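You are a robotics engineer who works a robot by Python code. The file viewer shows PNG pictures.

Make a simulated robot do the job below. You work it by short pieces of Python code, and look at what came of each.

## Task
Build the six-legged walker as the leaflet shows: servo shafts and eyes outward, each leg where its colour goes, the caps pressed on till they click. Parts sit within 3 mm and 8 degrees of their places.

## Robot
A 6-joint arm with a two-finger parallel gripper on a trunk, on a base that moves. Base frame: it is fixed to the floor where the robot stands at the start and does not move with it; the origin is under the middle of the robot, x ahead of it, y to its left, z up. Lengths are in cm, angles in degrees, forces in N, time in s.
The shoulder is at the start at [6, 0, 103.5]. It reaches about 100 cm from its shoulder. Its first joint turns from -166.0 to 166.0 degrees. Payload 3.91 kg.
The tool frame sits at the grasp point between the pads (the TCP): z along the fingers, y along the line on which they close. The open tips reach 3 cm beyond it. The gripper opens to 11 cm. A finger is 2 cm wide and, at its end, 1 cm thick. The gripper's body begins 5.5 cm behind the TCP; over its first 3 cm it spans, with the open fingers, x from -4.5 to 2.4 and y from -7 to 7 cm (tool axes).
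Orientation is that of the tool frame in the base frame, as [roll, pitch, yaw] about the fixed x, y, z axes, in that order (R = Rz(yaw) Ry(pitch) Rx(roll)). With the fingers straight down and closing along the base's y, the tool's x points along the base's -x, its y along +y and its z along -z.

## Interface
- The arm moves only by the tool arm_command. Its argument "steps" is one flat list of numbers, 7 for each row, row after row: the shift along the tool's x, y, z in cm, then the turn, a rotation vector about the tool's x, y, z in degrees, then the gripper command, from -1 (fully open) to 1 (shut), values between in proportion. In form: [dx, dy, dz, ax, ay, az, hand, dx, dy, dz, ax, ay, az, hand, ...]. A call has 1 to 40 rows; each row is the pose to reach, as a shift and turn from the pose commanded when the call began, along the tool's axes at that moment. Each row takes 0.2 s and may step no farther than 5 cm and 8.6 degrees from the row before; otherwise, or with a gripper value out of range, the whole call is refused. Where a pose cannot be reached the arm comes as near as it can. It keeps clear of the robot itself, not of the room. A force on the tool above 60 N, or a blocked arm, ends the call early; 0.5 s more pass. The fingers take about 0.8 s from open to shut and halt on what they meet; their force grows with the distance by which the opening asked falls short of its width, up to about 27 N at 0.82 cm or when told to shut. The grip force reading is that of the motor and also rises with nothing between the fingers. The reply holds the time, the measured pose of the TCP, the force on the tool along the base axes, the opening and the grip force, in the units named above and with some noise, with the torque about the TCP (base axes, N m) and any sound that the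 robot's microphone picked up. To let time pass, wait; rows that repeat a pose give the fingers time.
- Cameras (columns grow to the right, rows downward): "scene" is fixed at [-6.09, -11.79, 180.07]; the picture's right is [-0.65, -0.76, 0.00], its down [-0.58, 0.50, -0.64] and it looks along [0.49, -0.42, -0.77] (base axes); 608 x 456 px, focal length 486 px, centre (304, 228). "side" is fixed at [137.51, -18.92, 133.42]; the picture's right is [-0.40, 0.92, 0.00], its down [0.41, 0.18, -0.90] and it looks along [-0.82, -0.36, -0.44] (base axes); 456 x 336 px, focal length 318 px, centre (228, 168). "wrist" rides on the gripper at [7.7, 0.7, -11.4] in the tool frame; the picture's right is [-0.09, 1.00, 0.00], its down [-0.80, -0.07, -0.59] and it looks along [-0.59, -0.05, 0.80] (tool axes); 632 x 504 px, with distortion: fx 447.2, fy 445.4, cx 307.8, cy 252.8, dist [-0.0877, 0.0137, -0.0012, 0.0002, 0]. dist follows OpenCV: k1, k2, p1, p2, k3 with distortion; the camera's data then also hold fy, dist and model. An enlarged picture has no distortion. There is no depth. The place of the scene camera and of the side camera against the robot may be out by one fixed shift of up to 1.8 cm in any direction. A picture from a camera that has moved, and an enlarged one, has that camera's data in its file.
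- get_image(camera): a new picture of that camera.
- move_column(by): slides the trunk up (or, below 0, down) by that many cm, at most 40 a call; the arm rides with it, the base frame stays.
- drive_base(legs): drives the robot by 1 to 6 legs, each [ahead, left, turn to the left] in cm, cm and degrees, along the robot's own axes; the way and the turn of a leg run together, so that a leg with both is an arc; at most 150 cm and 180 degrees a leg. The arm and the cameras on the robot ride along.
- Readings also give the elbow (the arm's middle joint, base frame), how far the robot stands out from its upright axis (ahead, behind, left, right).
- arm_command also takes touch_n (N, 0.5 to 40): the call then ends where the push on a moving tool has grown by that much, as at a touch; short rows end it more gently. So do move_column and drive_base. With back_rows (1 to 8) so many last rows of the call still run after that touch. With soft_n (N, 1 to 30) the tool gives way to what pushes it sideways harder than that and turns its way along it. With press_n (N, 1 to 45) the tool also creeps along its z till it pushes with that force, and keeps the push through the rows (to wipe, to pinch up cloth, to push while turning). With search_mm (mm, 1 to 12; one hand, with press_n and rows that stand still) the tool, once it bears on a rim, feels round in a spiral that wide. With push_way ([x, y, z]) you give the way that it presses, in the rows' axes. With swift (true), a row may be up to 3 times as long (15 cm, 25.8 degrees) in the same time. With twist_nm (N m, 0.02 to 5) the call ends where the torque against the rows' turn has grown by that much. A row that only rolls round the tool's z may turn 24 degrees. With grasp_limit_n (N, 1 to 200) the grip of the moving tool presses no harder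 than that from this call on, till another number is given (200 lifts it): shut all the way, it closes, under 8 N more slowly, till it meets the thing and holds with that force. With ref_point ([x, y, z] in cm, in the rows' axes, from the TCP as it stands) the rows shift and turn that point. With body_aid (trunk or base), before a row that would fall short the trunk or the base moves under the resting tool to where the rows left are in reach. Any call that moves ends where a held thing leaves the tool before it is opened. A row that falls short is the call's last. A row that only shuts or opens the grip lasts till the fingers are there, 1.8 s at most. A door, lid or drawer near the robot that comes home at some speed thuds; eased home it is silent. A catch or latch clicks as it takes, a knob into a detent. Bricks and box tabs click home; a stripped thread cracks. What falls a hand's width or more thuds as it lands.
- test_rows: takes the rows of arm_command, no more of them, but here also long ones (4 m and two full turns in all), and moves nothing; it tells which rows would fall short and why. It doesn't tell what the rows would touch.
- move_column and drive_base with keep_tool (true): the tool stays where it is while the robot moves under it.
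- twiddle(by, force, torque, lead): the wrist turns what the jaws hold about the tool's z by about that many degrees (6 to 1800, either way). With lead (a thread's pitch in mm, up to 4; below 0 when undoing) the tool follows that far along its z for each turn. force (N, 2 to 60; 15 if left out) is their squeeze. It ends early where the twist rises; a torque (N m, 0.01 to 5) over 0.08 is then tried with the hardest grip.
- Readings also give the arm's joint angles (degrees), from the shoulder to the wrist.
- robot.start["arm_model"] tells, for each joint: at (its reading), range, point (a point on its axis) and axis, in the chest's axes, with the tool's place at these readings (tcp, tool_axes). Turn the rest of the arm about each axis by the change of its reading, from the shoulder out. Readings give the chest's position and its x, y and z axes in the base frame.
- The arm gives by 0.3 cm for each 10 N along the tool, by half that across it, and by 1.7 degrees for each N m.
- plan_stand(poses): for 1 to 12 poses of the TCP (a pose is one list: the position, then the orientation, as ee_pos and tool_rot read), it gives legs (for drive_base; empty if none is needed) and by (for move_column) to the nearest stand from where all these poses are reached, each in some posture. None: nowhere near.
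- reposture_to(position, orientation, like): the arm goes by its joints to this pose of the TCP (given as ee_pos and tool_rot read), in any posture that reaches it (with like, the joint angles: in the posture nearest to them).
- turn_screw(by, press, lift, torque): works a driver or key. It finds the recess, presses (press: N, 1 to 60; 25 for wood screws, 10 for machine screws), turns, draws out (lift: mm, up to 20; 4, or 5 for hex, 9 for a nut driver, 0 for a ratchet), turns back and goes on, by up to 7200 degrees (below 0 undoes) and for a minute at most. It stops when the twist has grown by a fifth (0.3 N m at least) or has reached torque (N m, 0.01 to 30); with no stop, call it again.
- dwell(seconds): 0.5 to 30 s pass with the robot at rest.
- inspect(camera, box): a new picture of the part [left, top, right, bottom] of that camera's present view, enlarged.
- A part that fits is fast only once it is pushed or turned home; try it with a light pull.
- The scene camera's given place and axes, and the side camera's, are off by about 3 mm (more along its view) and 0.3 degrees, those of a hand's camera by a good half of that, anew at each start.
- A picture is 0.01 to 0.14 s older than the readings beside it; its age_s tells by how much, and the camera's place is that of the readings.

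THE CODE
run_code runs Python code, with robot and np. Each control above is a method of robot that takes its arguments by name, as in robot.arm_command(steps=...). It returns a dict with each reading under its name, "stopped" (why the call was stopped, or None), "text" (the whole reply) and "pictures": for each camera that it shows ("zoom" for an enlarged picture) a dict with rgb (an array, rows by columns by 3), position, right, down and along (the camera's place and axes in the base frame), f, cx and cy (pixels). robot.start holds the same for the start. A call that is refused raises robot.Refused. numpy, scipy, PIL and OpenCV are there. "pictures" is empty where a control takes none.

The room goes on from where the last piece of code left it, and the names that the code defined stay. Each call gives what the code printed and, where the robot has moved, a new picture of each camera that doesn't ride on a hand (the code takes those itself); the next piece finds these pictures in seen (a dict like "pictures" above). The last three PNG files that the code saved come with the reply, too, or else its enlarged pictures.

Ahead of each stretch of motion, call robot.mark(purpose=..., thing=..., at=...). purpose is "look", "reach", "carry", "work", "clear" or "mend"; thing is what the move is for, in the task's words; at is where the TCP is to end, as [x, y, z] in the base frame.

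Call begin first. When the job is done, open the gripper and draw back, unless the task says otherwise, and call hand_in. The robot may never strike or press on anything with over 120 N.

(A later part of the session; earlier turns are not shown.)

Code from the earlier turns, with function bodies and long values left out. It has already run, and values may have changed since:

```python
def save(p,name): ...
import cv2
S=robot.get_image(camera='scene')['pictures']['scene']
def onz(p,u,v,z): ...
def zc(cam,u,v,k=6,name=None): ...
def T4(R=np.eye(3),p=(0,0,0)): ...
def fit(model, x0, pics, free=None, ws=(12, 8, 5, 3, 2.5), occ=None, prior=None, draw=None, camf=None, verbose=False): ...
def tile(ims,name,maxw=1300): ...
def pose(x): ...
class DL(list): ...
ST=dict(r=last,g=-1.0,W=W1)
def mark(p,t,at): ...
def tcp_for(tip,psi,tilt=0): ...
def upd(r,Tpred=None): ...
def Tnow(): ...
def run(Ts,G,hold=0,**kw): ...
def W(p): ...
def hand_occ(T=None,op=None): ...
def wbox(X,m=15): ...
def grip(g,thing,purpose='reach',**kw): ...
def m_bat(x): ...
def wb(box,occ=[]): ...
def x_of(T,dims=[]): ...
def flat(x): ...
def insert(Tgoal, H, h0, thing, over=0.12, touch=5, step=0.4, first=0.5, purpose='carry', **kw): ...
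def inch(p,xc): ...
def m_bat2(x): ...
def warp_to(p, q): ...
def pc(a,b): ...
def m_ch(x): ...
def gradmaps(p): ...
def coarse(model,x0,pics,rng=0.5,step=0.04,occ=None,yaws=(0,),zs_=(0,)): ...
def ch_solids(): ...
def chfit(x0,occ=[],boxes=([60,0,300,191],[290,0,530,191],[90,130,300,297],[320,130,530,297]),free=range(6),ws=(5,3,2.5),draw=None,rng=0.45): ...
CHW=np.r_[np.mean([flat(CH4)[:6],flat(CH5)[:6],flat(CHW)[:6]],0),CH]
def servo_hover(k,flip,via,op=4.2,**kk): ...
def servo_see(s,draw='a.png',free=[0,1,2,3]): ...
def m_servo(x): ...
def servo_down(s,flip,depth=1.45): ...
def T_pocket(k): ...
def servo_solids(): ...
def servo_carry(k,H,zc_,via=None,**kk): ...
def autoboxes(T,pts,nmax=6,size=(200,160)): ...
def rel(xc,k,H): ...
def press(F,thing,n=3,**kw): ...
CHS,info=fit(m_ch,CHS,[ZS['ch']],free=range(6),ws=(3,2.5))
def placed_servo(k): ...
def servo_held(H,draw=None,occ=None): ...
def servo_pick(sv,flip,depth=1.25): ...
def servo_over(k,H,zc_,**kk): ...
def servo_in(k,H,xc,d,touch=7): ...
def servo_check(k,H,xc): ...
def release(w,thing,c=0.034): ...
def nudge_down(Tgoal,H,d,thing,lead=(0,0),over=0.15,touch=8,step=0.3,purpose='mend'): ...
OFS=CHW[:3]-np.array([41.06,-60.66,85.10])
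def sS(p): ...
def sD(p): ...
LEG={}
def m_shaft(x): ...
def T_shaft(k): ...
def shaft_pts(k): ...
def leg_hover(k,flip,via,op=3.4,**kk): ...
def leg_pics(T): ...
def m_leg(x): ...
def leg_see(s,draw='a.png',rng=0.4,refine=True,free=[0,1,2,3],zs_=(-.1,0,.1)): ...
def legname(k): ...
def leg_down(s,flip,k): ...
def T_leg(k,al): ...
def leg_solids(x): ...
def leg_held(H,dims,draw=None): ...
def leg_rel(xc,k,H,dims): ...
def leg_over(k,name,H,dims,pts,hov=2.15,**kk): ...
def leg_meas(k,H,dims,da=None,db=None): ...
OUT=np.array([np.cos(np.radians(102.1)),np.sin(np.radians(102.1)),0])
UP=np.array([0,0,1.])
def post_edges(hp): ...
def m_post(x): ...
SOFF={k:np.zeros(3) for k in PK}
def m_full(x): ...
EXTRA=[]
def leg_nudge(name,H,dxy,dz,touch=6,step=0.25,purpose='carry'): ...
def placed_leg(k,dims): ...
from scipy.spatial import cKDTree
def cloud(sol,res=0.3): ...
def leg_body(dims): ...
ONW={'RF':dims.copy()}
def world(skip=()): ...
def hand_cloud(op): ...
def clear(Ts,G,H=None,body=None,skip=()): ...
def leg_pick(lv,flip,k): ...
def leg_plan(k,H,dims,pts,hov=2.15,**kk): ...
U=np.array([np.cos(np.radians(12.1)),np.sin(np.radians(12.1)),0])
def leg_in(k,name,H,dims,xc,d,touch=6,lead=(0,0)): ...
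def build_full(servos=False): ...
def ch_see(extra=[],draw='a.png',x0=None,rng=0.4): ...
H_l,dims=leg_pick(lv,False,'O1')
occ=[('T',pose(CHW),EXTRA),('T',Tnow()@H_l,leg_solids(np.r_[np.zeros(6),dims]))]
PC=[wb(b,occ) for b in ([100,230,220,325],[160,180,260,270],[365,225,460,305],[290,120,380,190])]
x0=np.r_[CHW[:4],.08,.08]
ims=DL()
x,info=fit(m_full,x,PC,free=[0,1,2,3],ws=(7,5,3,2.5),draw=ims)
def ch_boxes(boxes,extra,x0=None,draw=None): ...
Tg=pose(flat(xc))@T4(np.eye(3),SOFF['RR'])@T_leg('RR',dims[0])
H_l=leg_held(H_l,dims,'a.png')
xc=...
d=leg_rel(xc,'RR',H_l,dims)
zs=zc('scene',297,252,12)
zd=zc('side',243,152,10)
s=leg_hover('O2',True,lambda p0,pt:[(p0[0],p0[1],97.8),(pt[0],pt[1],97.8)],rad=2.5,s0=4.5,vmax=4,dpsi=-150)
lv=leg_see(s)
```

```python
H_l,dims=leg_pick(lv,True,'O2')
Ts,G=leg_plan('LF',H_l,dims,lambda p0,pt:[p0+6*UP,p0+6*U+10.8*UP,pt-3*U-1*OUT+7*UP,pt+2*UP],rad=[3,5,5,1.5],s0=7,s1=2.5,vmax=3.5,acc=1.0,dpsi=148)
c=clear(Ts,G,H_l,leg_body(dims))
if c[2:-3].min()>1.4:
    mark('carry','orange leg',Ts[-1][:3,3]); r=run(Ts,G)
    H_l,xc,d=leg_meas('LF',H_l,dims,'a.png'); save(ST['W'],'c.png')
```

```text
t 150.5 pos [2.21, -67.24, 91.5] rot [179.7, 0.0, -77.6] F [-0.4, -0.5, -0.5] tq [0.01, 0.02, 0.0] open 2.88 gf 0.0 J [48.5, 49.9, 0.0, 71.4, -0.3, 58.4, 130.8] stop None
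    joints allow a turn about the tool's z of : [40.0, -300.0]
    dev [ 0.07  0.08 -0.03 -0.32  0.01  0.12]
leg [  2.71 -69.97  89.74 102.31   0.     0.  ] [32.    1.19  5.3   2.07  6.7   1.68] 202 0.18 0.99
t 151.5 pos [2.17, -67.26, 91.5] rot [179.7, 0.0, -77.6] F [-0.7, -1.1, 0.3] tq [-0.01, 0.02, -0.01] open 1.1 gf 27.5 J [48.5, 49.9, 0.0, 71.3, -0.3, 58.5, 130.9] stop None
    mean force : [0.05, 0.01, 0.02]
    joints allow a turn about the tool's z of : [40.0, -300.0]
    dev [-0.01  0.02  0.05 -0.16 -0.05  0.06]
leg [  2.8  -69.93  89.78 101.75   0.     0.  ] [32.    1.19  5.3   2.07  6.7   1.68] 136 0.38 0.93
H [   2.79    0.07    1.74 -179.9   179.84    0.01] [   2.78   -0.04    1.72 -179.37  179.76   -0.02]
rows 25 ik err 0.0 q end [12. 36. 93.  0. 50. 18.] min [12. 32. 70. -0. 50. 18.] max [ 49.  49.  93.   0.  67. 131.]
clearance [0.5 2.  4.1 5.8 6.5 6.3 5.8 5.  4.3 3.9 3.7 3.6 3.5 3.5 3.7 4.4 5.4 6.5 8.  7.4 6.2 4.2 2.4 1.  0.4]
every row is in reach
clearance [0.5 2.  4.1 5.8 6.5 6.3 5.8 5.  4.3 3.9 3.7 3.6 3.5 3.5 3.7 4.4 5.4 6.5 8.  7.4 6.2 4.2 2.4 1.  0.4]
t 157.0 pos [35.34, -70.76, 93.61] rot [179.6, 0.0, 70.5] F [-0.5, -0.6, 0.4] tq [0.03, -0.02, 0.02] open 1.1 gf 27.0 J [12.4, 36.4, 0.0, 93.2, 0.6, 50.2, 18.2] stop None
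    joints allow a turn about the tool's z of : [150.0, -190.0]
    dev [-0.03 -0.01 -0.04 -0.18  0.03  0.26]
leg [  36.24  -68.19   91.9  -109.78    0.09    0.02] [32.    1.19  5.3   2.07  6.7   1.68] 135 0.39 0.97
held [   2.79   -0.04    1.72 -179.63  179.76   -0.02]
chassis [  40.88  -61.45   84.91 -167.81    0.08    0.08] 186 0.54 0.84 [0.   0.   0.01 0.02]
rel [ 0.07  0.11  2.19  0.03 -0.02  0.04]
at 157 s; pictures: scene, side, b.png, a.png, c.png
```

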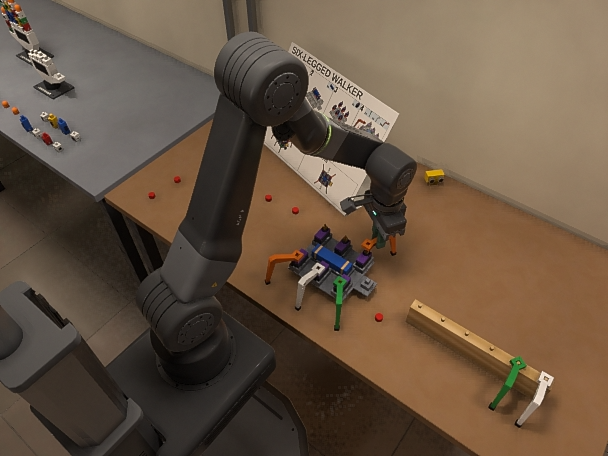

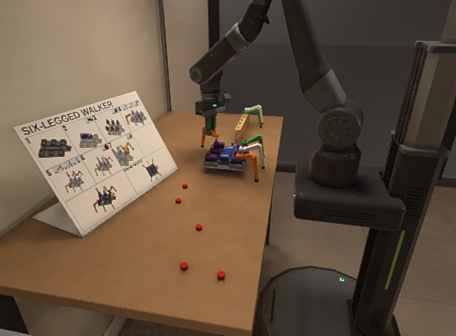

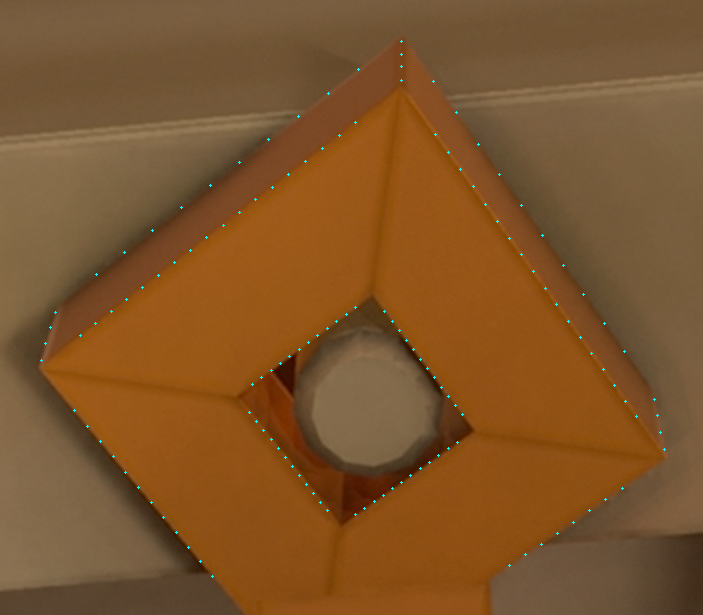

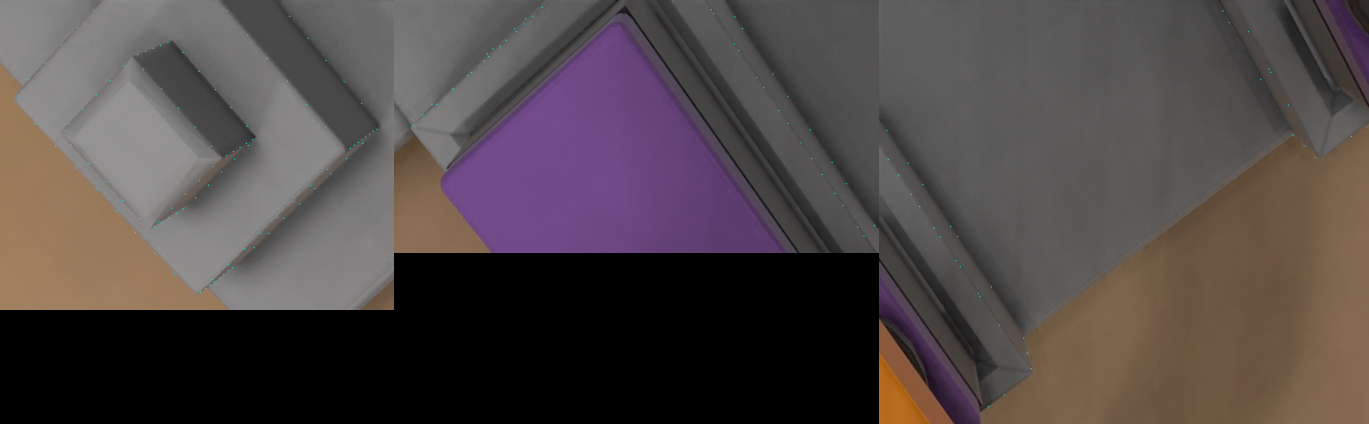

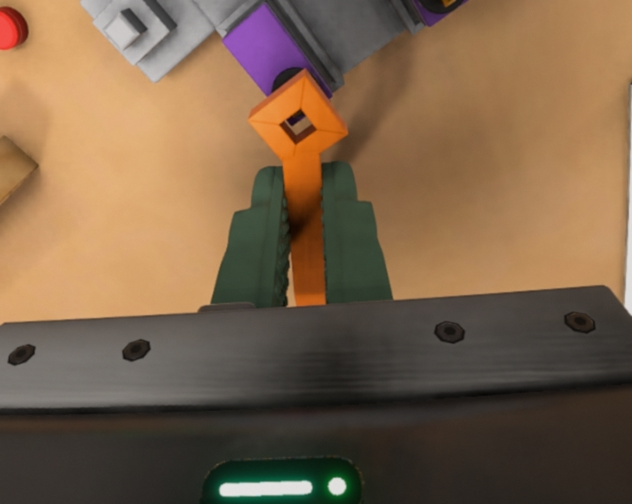

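```python
H_l,xc,d=leg_in('LF','orange leg',H_l,dims,xc,d)
```

```text
t 159.5 pos [35.37, -70.75, 91.5] rot [179.7, 0.0, 70.5] F [-0.7, 0.4, -0.4] tq [0.01, -0.01, 0.01] open 1.1 gf 27.1 J [12.5, 38.6, 0.0, 94.1, 0.6, 47.1, 18.1] stop stopped in row 9: the force on the tool changed by as much as was asked; the commanded pose now lies on the row's line, as far along as the tool got
    joints allow a turn about the tool's z of : [150.0, -190.0]
    stopped in row 9 : the force on the tool changed by as much as was asked; the commanded pose now lies on the row's line, as far along as the tool got
leg [  36.3   -68.14   89.71 -109.82    0.1     0.02] [32.    1.19  5.3   2.07  6.7   1.68] 136 0.27 0.91
held [   2.78   -0.05    1.73 -179.67  179.76   -0.02]
chassis [  41.03  -61.51   84.89 -167.85    0.08    0.08] 309 0.78 0.7 [0.   0.   0.   0.01]
rel [-0.   -0.01  0.02  0.03 -0.01  0.05]
at 159 s; pictures: scene, side, a.png
```

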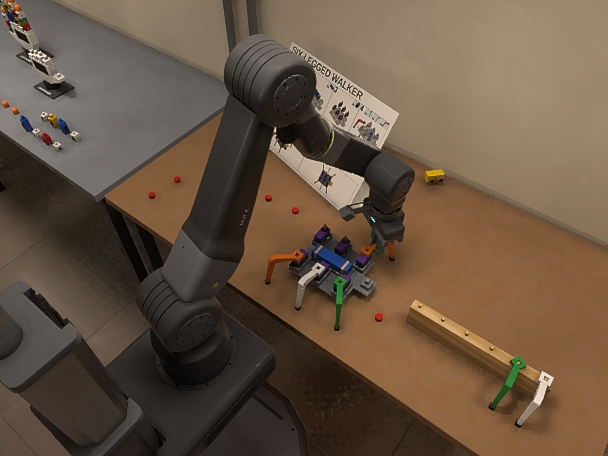

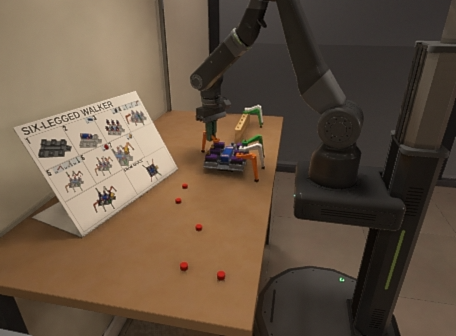

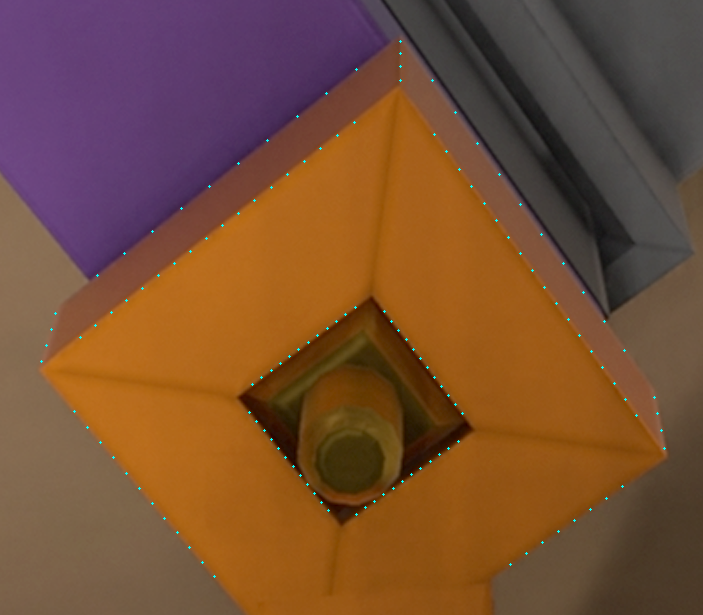

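```python
r=release(3.2,'orange leg'); placed_leg('LF',dims); ONW['LF']=dims.copy()
LEG['W2'][3]=102.1; LEG['G2'][3]=102.1
for k in('G2','W2'): LEG[k][:2]+=[0.1,-0.05]
s=leg_hover('W2',True,lambda p0,pt:[(p0[0],p0[1],97.8),(pt[0],pt[1],97.8)],rad=2.5,s0=4.5,vmax=4,dpsi=-150)
lv=leg_see(s); print(lv[:4]-s[:4])
```

```text
t 160.0 pos [35.33, -70.72, 91.52] rot [179.7, -0.1, 70.5] F [-0.6, -0.8, -0.2] tq [-0.02, 0.01, 0.02] open 3.18 gf 0.1 J [12.5, 38.6, 0.0, 94.1, 0.6, 47.2, 18.1] stop None
    mean force : [-0.02, 0.16, -0.17]
    joints allow a turn about the tool's z of : [150.0, -190.0]
    dev [-0.04  0.03  0.03  0.    0.09  0.  ]
rows 23 ik err 0.0 q end [ 55.  59.  47.   0.  74. 125.] min [12. 33. 46. -0. 49. 18.] max [ 55.  59.  93.   0.  76. 125.]
t 165.1 pos [-8.59, -69.68, 95.18] rot [179.8, -0.1, -77.7] F [0.4, -0.2, 0.5] tq [0.0, 0.02, 0.04] open 3.35 gf 0.0 J [54.6, 58.5, 0.0, 47.0, -0.1, 74.2, 124.6] stop None
    joints allow a turn about the tool's z of : [40.0, -290.0]
    dev [-0.09 -0.08  0.18 -0.2   0.08 -0.22]
leg [ -7.79 -72.18  89.74 102.1    0.     0.  ] [-0.02  1.2   5.3   2.06  6.7   1.56] 225 0.3 0.91
[0.08 0.07 0.03 0.  ]
at 165 s; pictures: scene, side, a.png
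```

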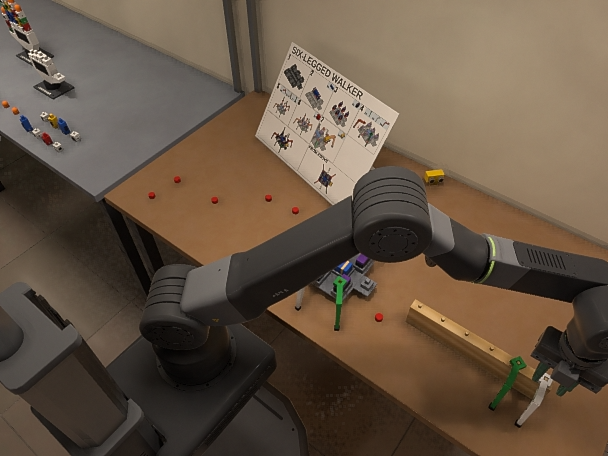

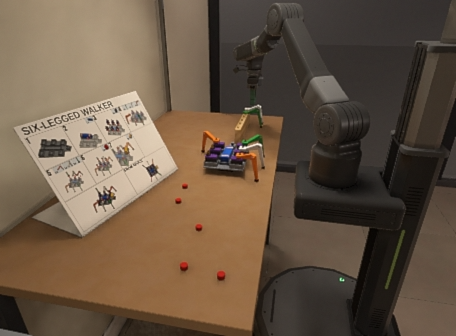

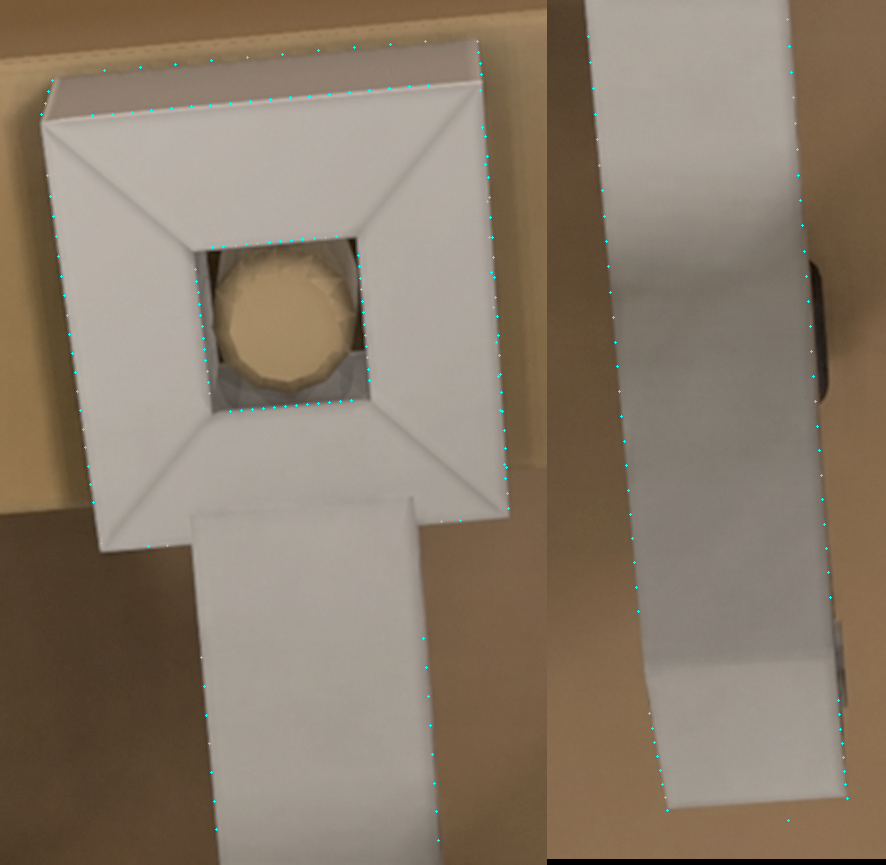

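```python
H_l,dims=leg_pick(lv,True,'W2')
Ts,G=leg_plan('LM',H_l,dims,lambda p0,pt:[p0+8*UP,p0+6*U+12*UP,pt-2*U+9.8*UP,pt+2*UP],rad=[3,5,4,1.5],s0=8,s1=5,vmax=3.5,acc=1.0,dpsi=180)
c=clear(Ts,G,H_l,leg_body(dims))
if c[2:-3].min()>1.4:
    mark('carry','white leg',Ts[-1][:3,3]); r=run(Ts,G)
    H_l,xc,d=leg_meas('LM',H_l,dims,'a.png'); save(ST['W'],'c.png')
```

```text
t 166.4 pos [-8.31, -69.54, 91.6] rot [179.9, 0.0, -78.0] F [0.4, -0.4, 0.6] tq [-0.04, 0.02, -0.03] open 2.84 gf 0.0 J [54.6, 60.5, 0.0, 49.2, -0.1, 70.1, 124.9] stop None
    joints allow a turn about the tool's z of : [40.0, -290.0]
    dev [ 0.03 -0.03  0.09 -0.1  -0.05  0.08]
leg [ -7.8  -72.25  89.78 102.23   0.     0.  ] [-0.13  1.2   5.3   2.07  6.7   1.68] 197 0.14 0.87
t 167.2 pos [-8.34, -69.57, 91.6] rot [179.9, 0.1, -78.0] F [-0.2, 0.3, 0.5] tq [-0.02, 0.01, 0.0] open 1.06 gf 26.8 J [54.6, 60.6, 0.0, 49.0, -0.1, 70.2, 124.9] stop None
    mean force : [-0.2, -0.16, 0.0]
    joints allow a turn about the tool's z of : [40.0, -290.0]
    dev [-0.01 -0.04  0.04 -0.03 -0.09  0.05]
leg [ -7.73 -72.25  89.8  102.48   0.     0.  ] [-0.13  1.2   5.3   2.07  6.7   1.68] 138 0.16 0.74
H [  2.79   0.     1.75 179.83 179.95  -0.02] [  2.79  -0.07   1.75 179.56 179.93  -0.07]
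rows 30 ik err 0.0 q end [ 3. 35. 96. -0. 49. -3.] min [ 3. 27. 46. -0. 49. -4.] max [ 54.  60.  96.  -0.  78. 125.]
clearance [0.6 2.1 3.8 2.8 1.9 2.2 2.5 3.1 3.8 5.2 5.5 5.5 5.5 5.5 5.5 5.6 5.9 6.4 7.  7.8 6.4 4.1 2.8 2.7 3.2 5.3 4.5 2.5 1.  0.4]
every row is in reach
clearance [0.6 2.1 3.8 2.8 1.9 2.2 2.5 3.1 3.8 5.2 5.5 5.5 5.5 5.5 5.5 5.6 5.9 6.4 7.  7.8 6.4 4.1 2.8 2.7 3.2 5.3 4.5 2.5 1.  0.4]
t 174.1 pos [42.63, -69.69, 93.62] rot [180.0, 0.1, 101.5] F [0.2, 0.9, -0.2] tq [0.0, -0.01, 0.03] open 1.06 gf 27.4 J [3.0, 34.9, 0.0, 96.1, 0.3, 48.9, -3.3] stop None
    joints allow a turn about the tool's z of : [170.0, -170.0]
    dev [-0.14 -0.03 -0.09 -0.02  0.02  0.27]
leg [ 42.07 -66.95  91.88 -78.11   0.01   0.01] [-0.13  1.2   5.3   2.07  6.7   1.68] 139 0.26 0.89
held [  2.78  -0.06   1.75 179.77 179.93  -0.07]
chassis [  40.93  -61.51   84.93 -167.74    0.08    0.08] 188 0.25 0.91 [0.   0.   0.   0.01]
rel [ 0.07 -0.02  2.13 -0.5  -0.07  0.09]
at 174 s; pictures: scene, side, b.png, a.png, c.png
```

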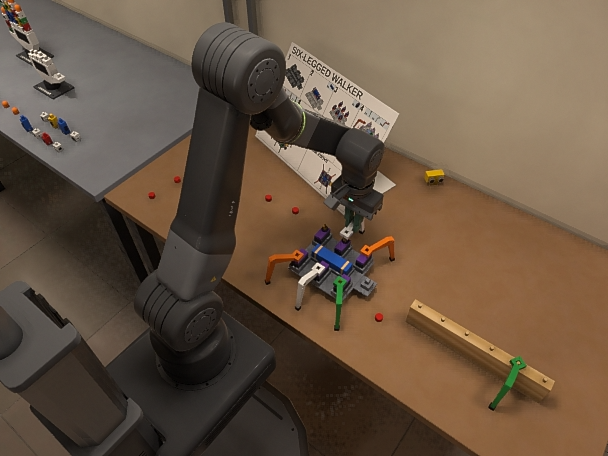

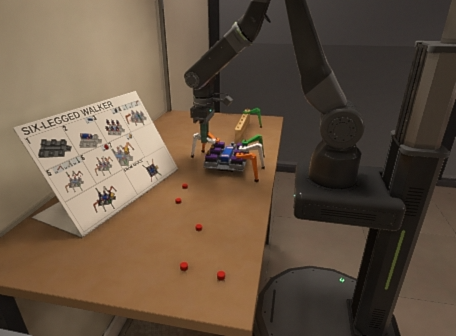

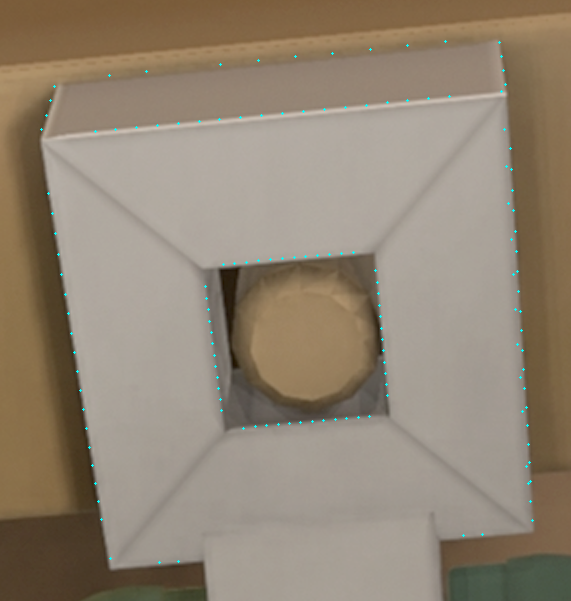

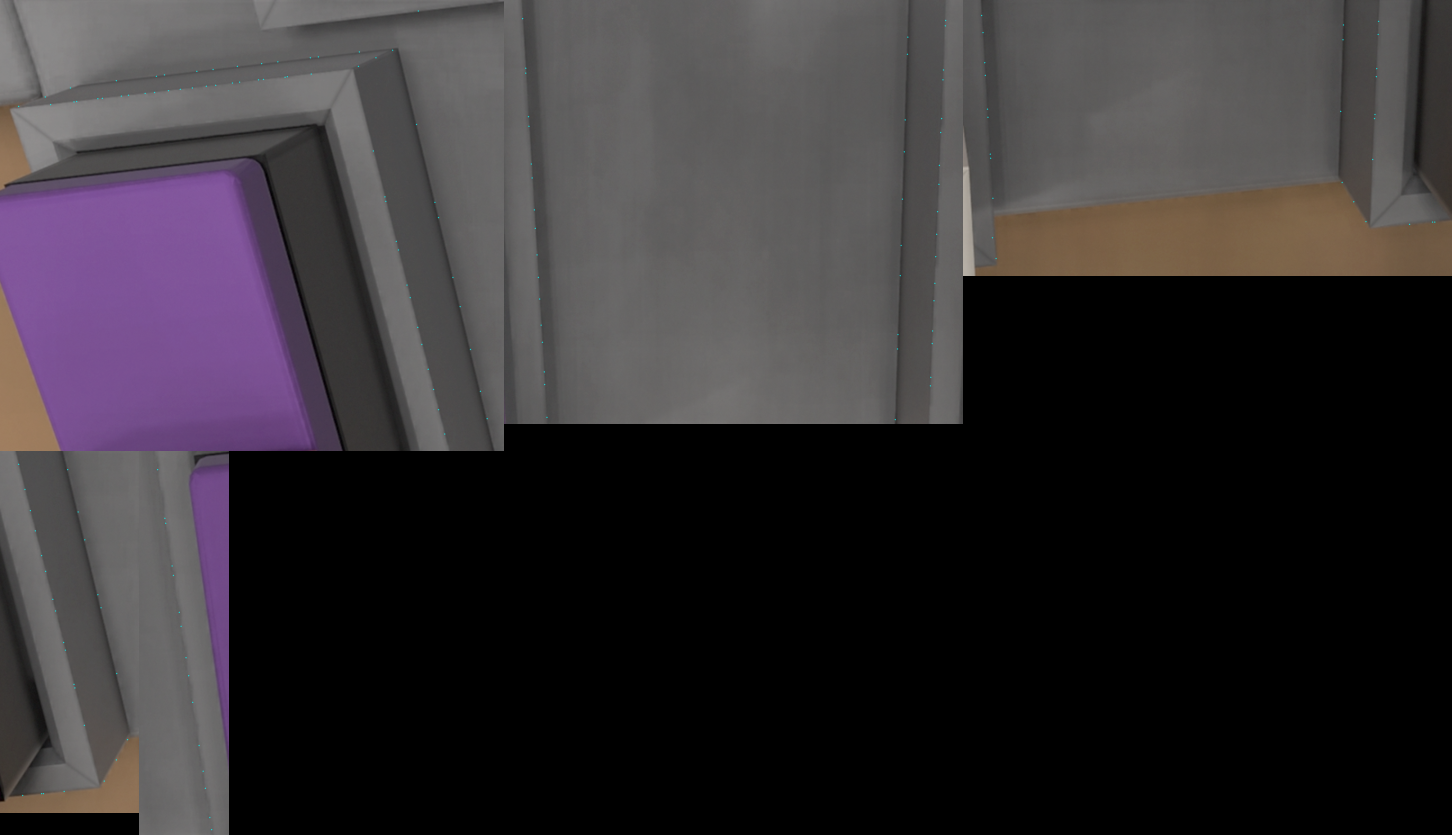

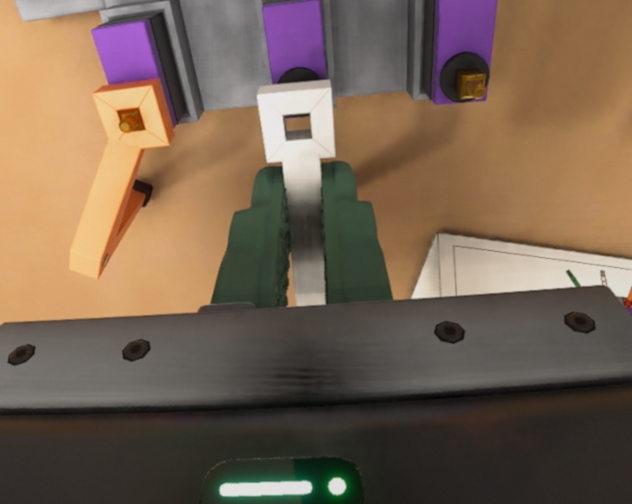

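```python
SOFF['LM']=np.array([0,-0.02,0]); SOFF['LR']=np.array([0,-0.02,0])
H_l,xc,d=leg_in('LM','white leg',H_l,dims,xc,d)
```

```text
t 176.2 pos [42.82, -69.54, 92.42] rot [179.8, -0.1, 102.0] F [-0.2, 0.3, -0.3] tq [0.02, -0.01, -0.03] open 1.06 gf 27.7 J [2.9, 36.1, 0.0, 97.0, 0.3, 46.9, -3.7] stop stopped in row 8: the force on the tool changed by as much as was asked; the commanded pose now lies on the row's line, as far along as the tool got
    joints allow a turn about the tool's z of : [170.0, -170.0]
    stopped in row 8 : the force on the tool changed by as much as was asked; the commanded pose now lies on the row's line, as far along as the tool got
leg [ 42.15 -66.82  90.62 -77.83   0.16   0.16] [-0.13  1.2   5.3   2.07  6.7   1.68] 139 0.3 0.89
held [  2.78  -0.06   1.75 179.83 179.93  -0.07]
chassis [  40.99  -61.55   84.97 -167.92    0.08    0.08] 279 0.19 0.93 [0.   0.   0.   0.01]
rel [-0.1   0.04  0.83 -0.03  0.08  0.24]
at 176 s; pictures: scene, side, a.png
```

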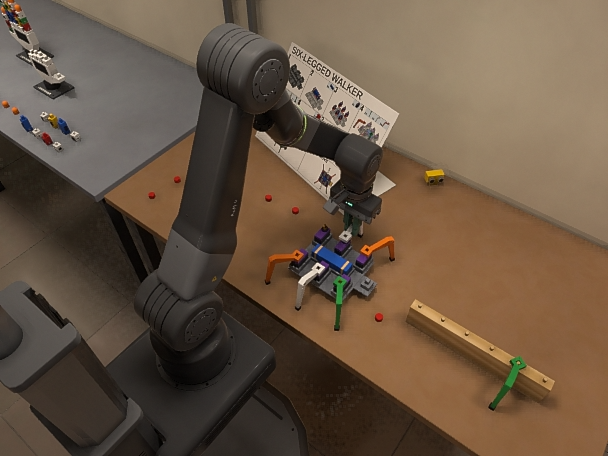

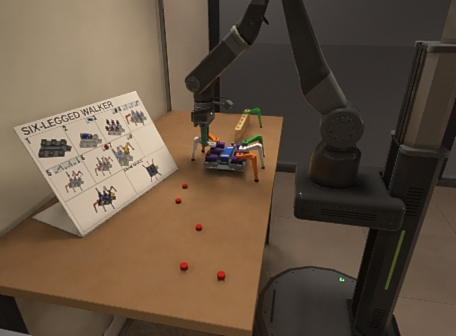

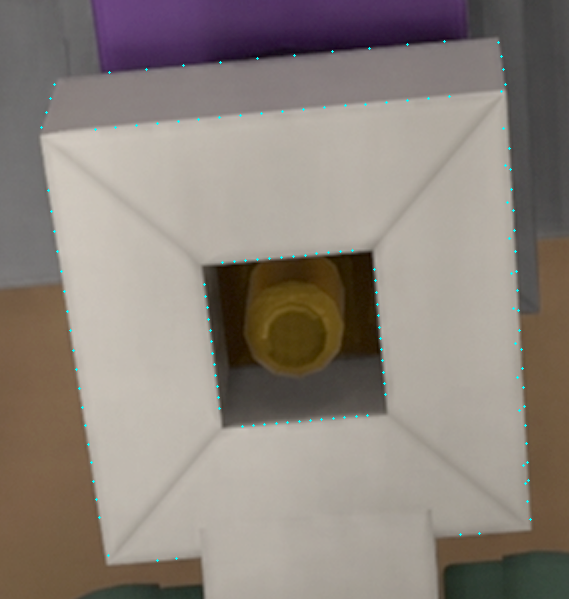

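```python
r=leg_nudge('white leg',H_l,(0.07,-0.02),0.83+0.2,touch=7)
H_l,xc,d=leg_meas('LM',H_l,dims,None,'a.png')
```

```text
t 177.6 pos [42.73, -69.71, 91.59] rot [179.8, 0.0, 102.1] F [-0.4, 0.3, 5.5] tq [-0.06, -0.01, 0.02] open 1.06 gf 27.0 J [2.9, 37.2, 0.0, 97.0, 0.2, 45.7, -3.7] stop None
    joints allow a turn about the tool's z of : [170.0, -170.0]
    dev [-0.01 -0.05  0.24  0.01 -0.09 -0.09]
leg [ 42.13 -66.94  89.82 -77.75   0.15   0.07] [-0.13  1.2   5.3   2.07  6.7   1.68] 139 0.22 0.89
held [  2.78  -0.06   1.75 179.84 179.93  -0.07]
chassis [  40.99  -61.76   84.97 -167.87    0.08    0.08] 185 0.18 0.93 [0.   0.   0.   0.01]
rel [-0.19  0.03  0.03 -0.    0.07  0.15]
at 178 s; pictures: scene, side, a.png
```

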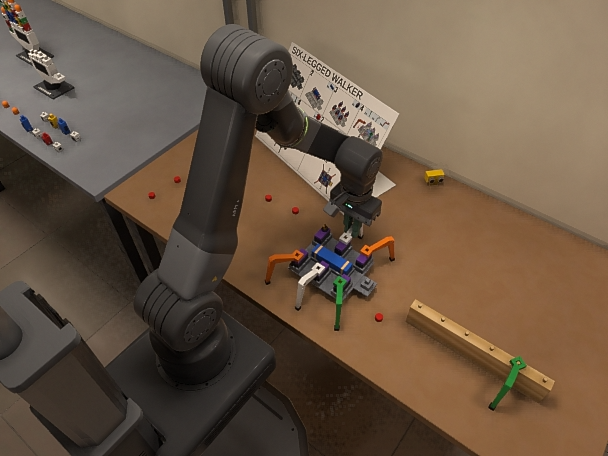

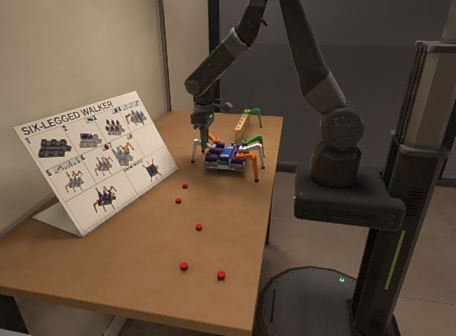

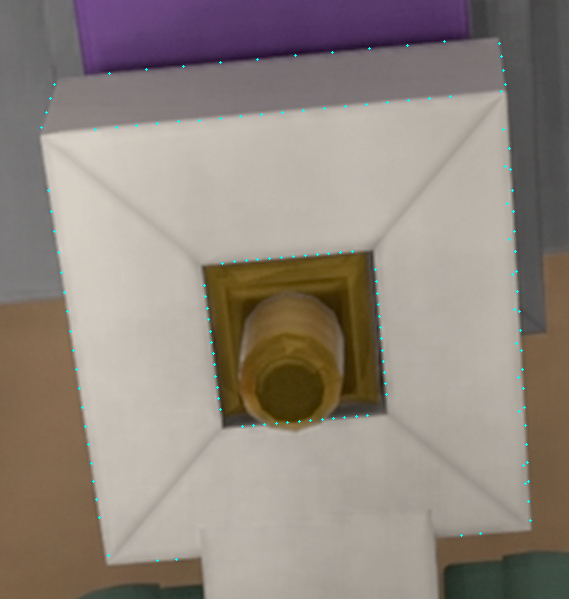

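```python
def ch_scene():
    zs=zc('scene',333,266); x0=np.array(CHS[:6]); occ=[('T',pose(x0),EXTRA),('T',T4(np.eye(3),-OFS),hand_occ()+[('T',Tnow(),[('b',(-4.5,-7.5,-25),(10,7.5,-5))])])]
    x=coarse(m_full,x0,[zs],rng=0.4,step=0.04,occ=occ); x,info=fit(m_full,x,[zs],free=[0,1,3],occ=occ,ws=(4,3,2.5)); print('scene: chassis shift',x[:4]-x0[:4],info); return zs
zs=ch_scene()
xc=ch_see([('T',Tnow()@H_l,leg_solids(np.r_[np.zeros(6),dims]))],draw='a.png',rng=0.2); print(leg_rel(xc,'LM',H_l,dims))
```

```text
scene: chassis shift [ 0.   -0.01  0.   -0.  ] {'n': 521, 'med': 0.19, 'inl': 0.98, 'sd': array([0.  , 0.  , 0.02])}
chassis [  40.94  -61.52   84.97 -167.87    0.08    0.08] 211 0.35 0.91 [0.   0.   0.   0.01]
[ 0.06  0.03  0.03 -0.01  0.07  0.15]
at 178 s; pictures: a.png
```

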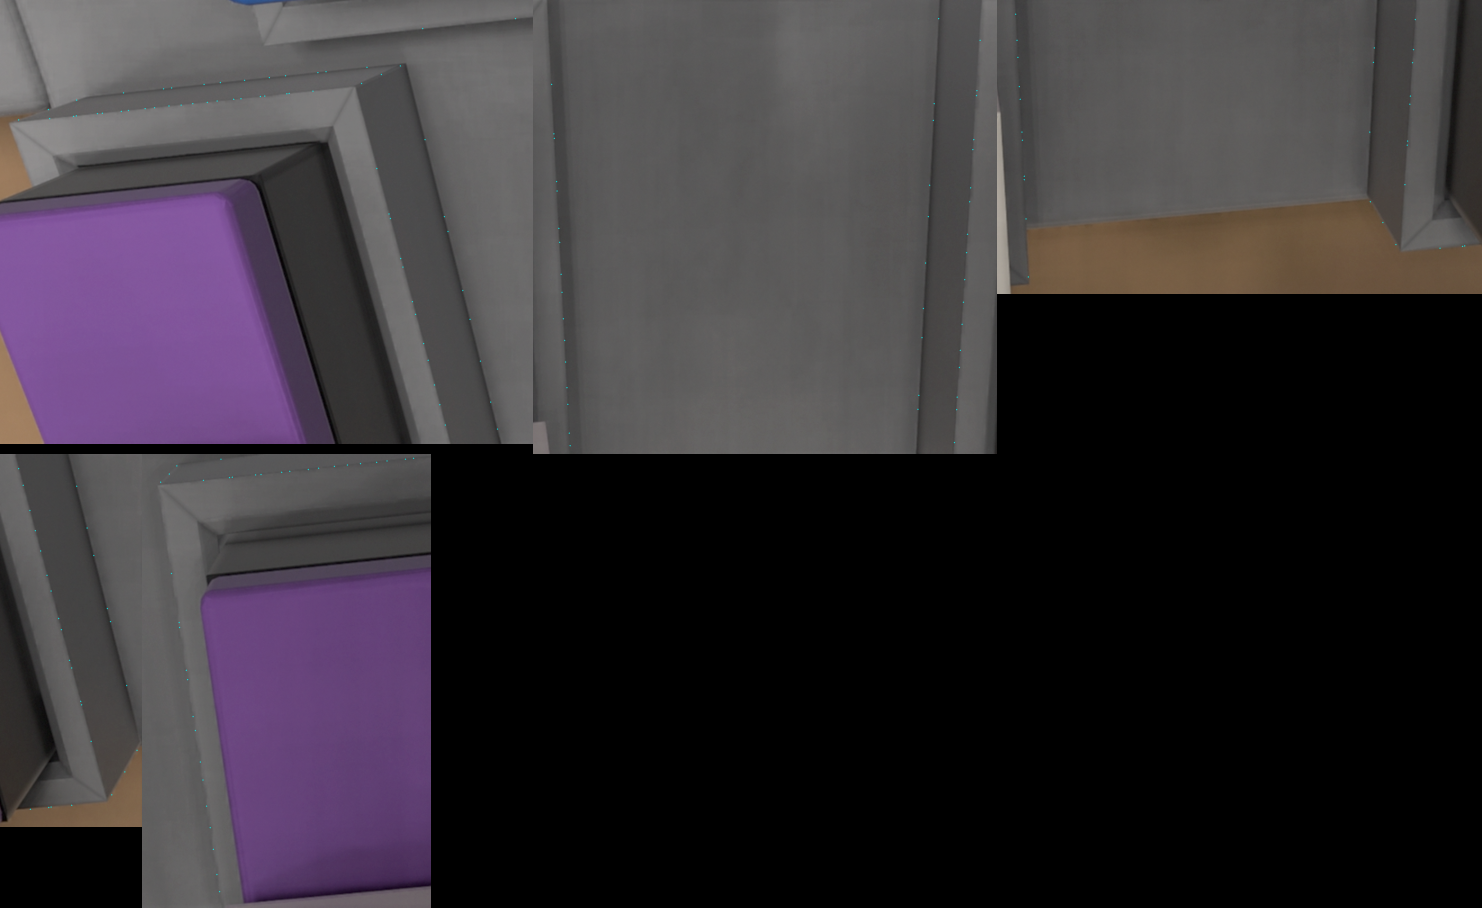

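```python
_ch_see=ch_see
def ch_see(extra=[],draw='a.png',x0=None,rng=0.18): return _ch_see(extra,draw,x0,rng)
r=release(3.2,'white leg'); placed_leg('LM',dims); ONW['LM']=dims.copy()
s=leg_hover('G2',True,lambda p0,pt:[(p0[0],p0[1],98),(pt[0],pt[1],97.8)],rad=2.5,s0=5,vmax=4,dpsi=-180)
lv=leg_see(s); print(lv[:4]-s[:4])
```

```text
t 178.5 pos [42.71, -69.75, 91.55] rot [179.8, 0.0, 102.1] F [-0.1, 0.0, -0.6] tq [0.0, 0.02, -0.01] open 3.22 gf 0.1 J [3.0, 37.2, 0.0, 97.0, 0.3, 45.8, -3.8] stop None
    joints allow a turn about the tool's z of : [170.0, -170.0]
    dev [-0.02 -0.04 -0.03 -0.01  0.03 -0.01]
rows 27 ik err 0.0 q end [ 52.  53.  59.   0.  68. 127.] min [ 3. 31. 58.  0. 47. -4.] max [ 52.  53.  96.   0.  71. 127.]
t 185.0 pos [-3.19, -68.6, 94.77] rot [179.9, 0.0, -77.5] F [-0.7, 0.3, -0.1] tq [-0.02, -0.03, 0.0] open 3.3 gf 0.0 J [51.8, 52.6, 0.0, 59.2, 0.0, 68.0, 127.2] stop None
    joints allow a turn about the tool's z of : [40.0, -300.0]
    dev [-0.06 -0.05  0.01 -0.04 -0.08 -0.4 ]
leg [ -2.54 -71.01  89.72 102.02   0.     0.  ] [-31.94   1.2    5.3    2.07   6.7    1.67] 218 0.16 0.91
[ 0.02  0.07  0.01 -0.08]
at 185 s; pictures: scene, side, a.png
```

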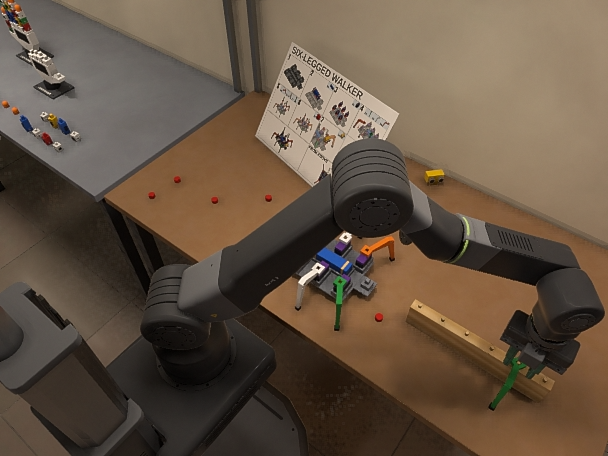

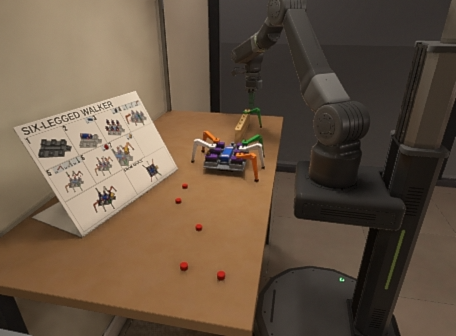

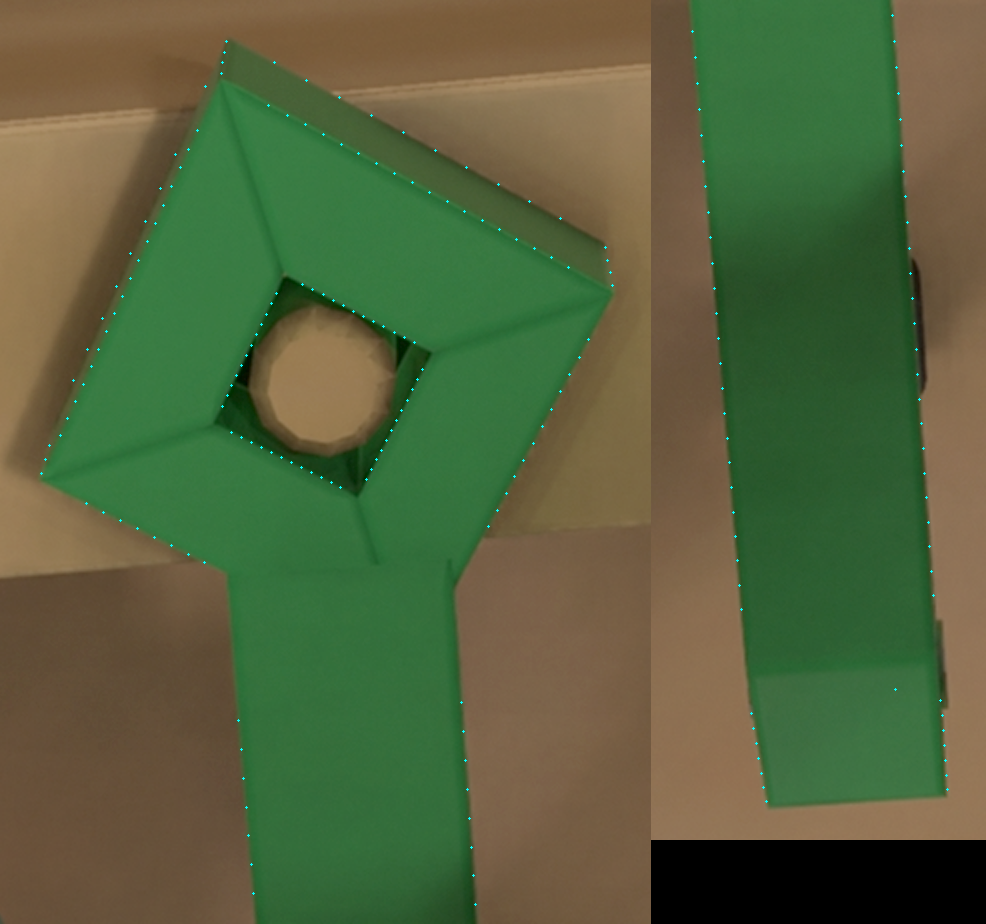

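```python
a_,b_=np.meshgrid(np.linspace(0,1,80),np.linspace(0,1,60)); a_=a_.ravel()[:,None]; b_=b_.ravel()[:,None]
BL=onz(sS(S),256,137,82.25);BR=onz(sS(S),346,214,82.25);TL=np.array([92.4,-92.8,109.3]);TR=np.array([51.15,-91.3,108.8]); print(BL,BR)
LEAF=(1-b_)*((1-a_)*BR+a_*BL)+b_*((1-a_)*TR+a_*TL)
_world=world
def world(skip=()): return cKDTree(np.vstack([_world(skip).data,LEAF]))
H_l,dims=leg_pick(lv,True,'G2')
Ts,G=leg_plan('LR',H_l,dims,lambda p0,pt:[p0+6*UP,p0+6*U+11*UP,pt-2*U+9.8*UP,pt+2*UP],rad=[3,5,4,1.5],s0=6,s1=5,vmax=3.5,acc=1.0,dpsi=212)
c=clear(Ts,G,H_l,leg_body(dims))
if c[2:-3].min()>1.4:
    mark('carry','green leg',Ts[-1][:3,3]); r=run(Ts,G)
    H_l,xc,d=leg_meas('LR',H_l,dims,'a.png'); save(ST['W'],'b.png')
```

```text
[ 93.16 -77.98  82.25] [ 51.99 -77.19  82.25]
t 186.2 pos [-3.19, -68.42, 91.5] rot [179.9, -0.1, -77.8] F [-0.7, 0.2, -1.2] tq [0.0, 0.0, 0.03] open 2.9 gf 0.1 J [51.8, 54.8, 0.0, 61.0, 0.0, 63.9, 127.5] stop None
    joints allow a turn about the tool's z of : [40.0, -300.0]
    dev [ 0.03 -0.12  0.08 -0.14  0.15 -0.19]
leg [ -2.53 -71.05  89.59 102.19   0.     0.  ] [-32.02   1.2    5.3    2.07   6.7    1.68] 204 0.18 0.97
t 187.0 pos [-3.21, -68.45, 91.49] rot [180.0, -0.1, -77.8] F [-0.7, -0.1, 0.3] tq [-0.03, -0.02, 0.03] open 1.1 gf 27.3 J [51.8, 54.8, 0.0, 60.8, 0.0, 64.1, 127.5] stop None
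    mean force : [0.02, -0.17, -0.03]
    joints allow a turn about the tool's z of : [40.0, -300.0]
    dev [-0.   -0.09  0.03  0.01  0.05 -0.1 ]
leg [ -2.49 -71.06  89.62 102.35   0.     0.  ] [-32.02   1.2    5.3    2.07   6.7    1.68] 136 0.4 0.96
H [  2.72  -0.03   1.92 179.93 179.93   0.08] [  2.69  -0.07   1.9  179.82 179.94   0.1 ]
rows 33 ik err 0.0 q end [ -7.  33.  99.  -0.  48. -25.] min [ -7.  24.  60.  -0.  48. -26.] max [ 52.  54.  99.   0.  71. 128.]
clearance [0.4 1.9 4.4 6.3 6.6 6.6 6.2 5.7 5.2 4.8 4.7 4.7 4.7 4.8 4.8 4.9 5.2 5.7 6.7 6.3 4.1 2.3 2.1 2.2 3.  2.3 2.4 3.7 5.8 4.6 2.5 1.1 0.4]
would fall short: row 26, 27, 28, 29, 30, 31, 32, 33 (row 26: joint 6 at its end (1 is at the shoulder); short by 1.2 cm and 178.0 degrees; another posture of the arm reaches the last pose; with body_aid the robot looks for a place from which the rows are in reach)
clearance [0.4 1.9 4.4 6.3 6.6 6.6 6.2 5.7 5.2 4.8 4.7 4.7 4.7 4.8 4.8 4.9 5.2 5.7 6.7 6.3 4.1 2.3 2.1 2.2 3.  2.3 2.4 3.7 5.8 4.6 2.5 1.1 0.4]
t 194.6 pos [49.94, -67.61, 93.81] rot [179.9, 0.0, 134.0] F [-0.6, 0.0, -0.5] tq [0.01, -0.01, 0.0] open 1.1 gf 27.3 J [-6.8, 33.4, 0.0, 98.6, 0.2, 47.9, -25.8] stop None
    joints allow a turn about the tool's z of : [190.0, -140.0]
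    dev [ 0.04 -0.03 -0.07 -0.07 -0.14 -0.07]
leg [ 48.01 -65.67  91.91 -45.97   0.03  -0.07] [-32.02   1.2    5.3    2.07   6.7    1.68] 135 0.24 0.99
held [  2.71  -0.06   1.87 179.95 179.94   0.1 ]
chassis [  40.94  -61.54   85.04 -168.      0.08    0.08] 104 0.42 0.88 [0.   0.   0.01 0.04]
rel [0.05 0.04 2.05 0.02 0.01 0.04]
at 195 s; pictures: scene, side, a.png, b.png
```

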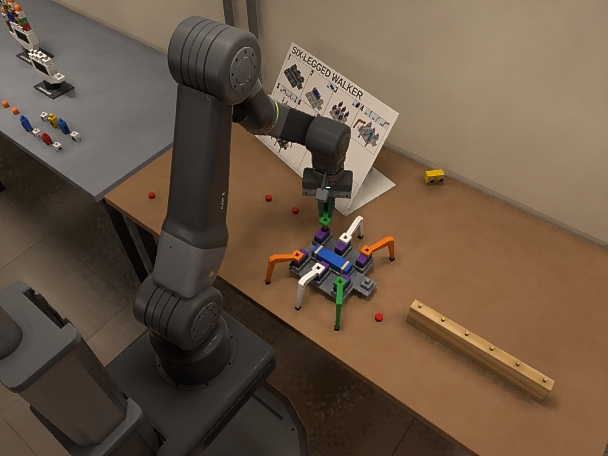

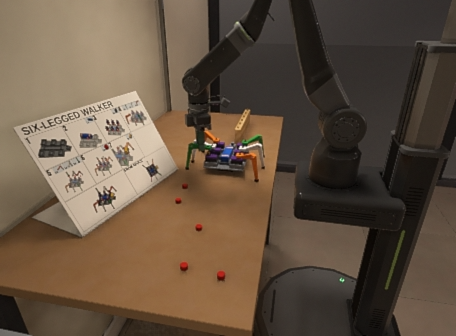

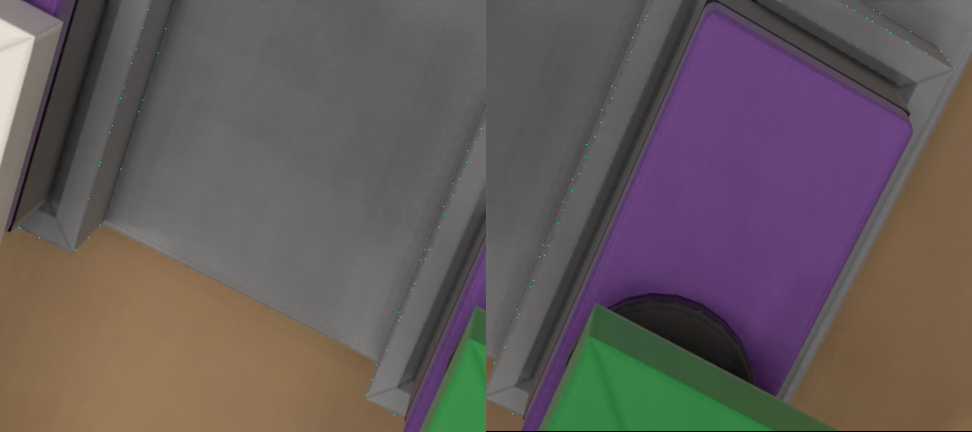

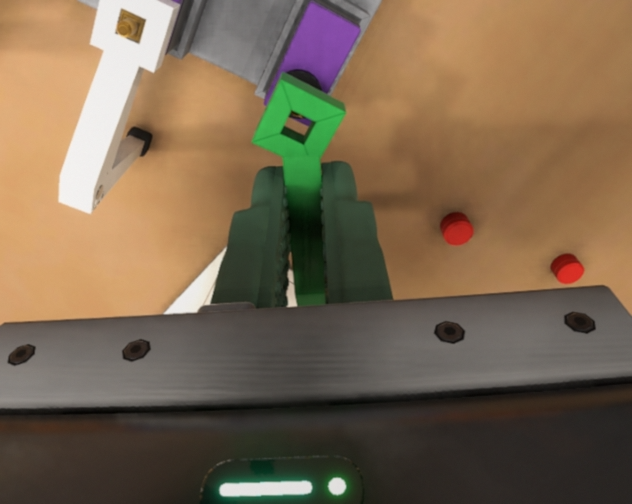

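```python
SOFF['LR']=np.array([0,0.0,0])
H_l,xc,d=leg_in('LR','green leg',H_l,dims,xc,d,lead=(0.02,0))
```

```text
t 197.2 pos [49.86, -67.65, 91.68] rot [179.9, 0.0, 134.0] F [0.0, -0.1, -0.5] tq [-0.01, 0.03, 0.0] open 1.1 gf 27.5 J [-6.8, 35.8, 0.0, 99.4, 0.2, 44.8, -25.8] stop stopped in row 9: the force on the tool changed by as much as was asked; the commanded pose now lies on the row's line, as far along as the tool got
    joints allow a turn about the tool's z of : [190.0, -140.0]
    stopped in row 9 : the force on the tool changed by as much as was asked; the commanded pose now lies on the row's line, as far along as the tool got
leg [ 48.   -65.78  89.84 -45.98   0.04  -0.18] [-32.02   1.2    5.3    2.07   6.7    1.68] 135 0.17 0.95
held [  2.71  -0.06   1.87 179.93 179.94   0.1 ]
chassis [  40.92  -61.64   85.03 -167.95    0.08    0.08] 128 0.44 0.94 [0.   0.   0.01 0.03]
rel [ 0.07  0.04 -0.02 -0.04  0.02 -0.07]
at 197 s; pictures: scene, side, a.png
```

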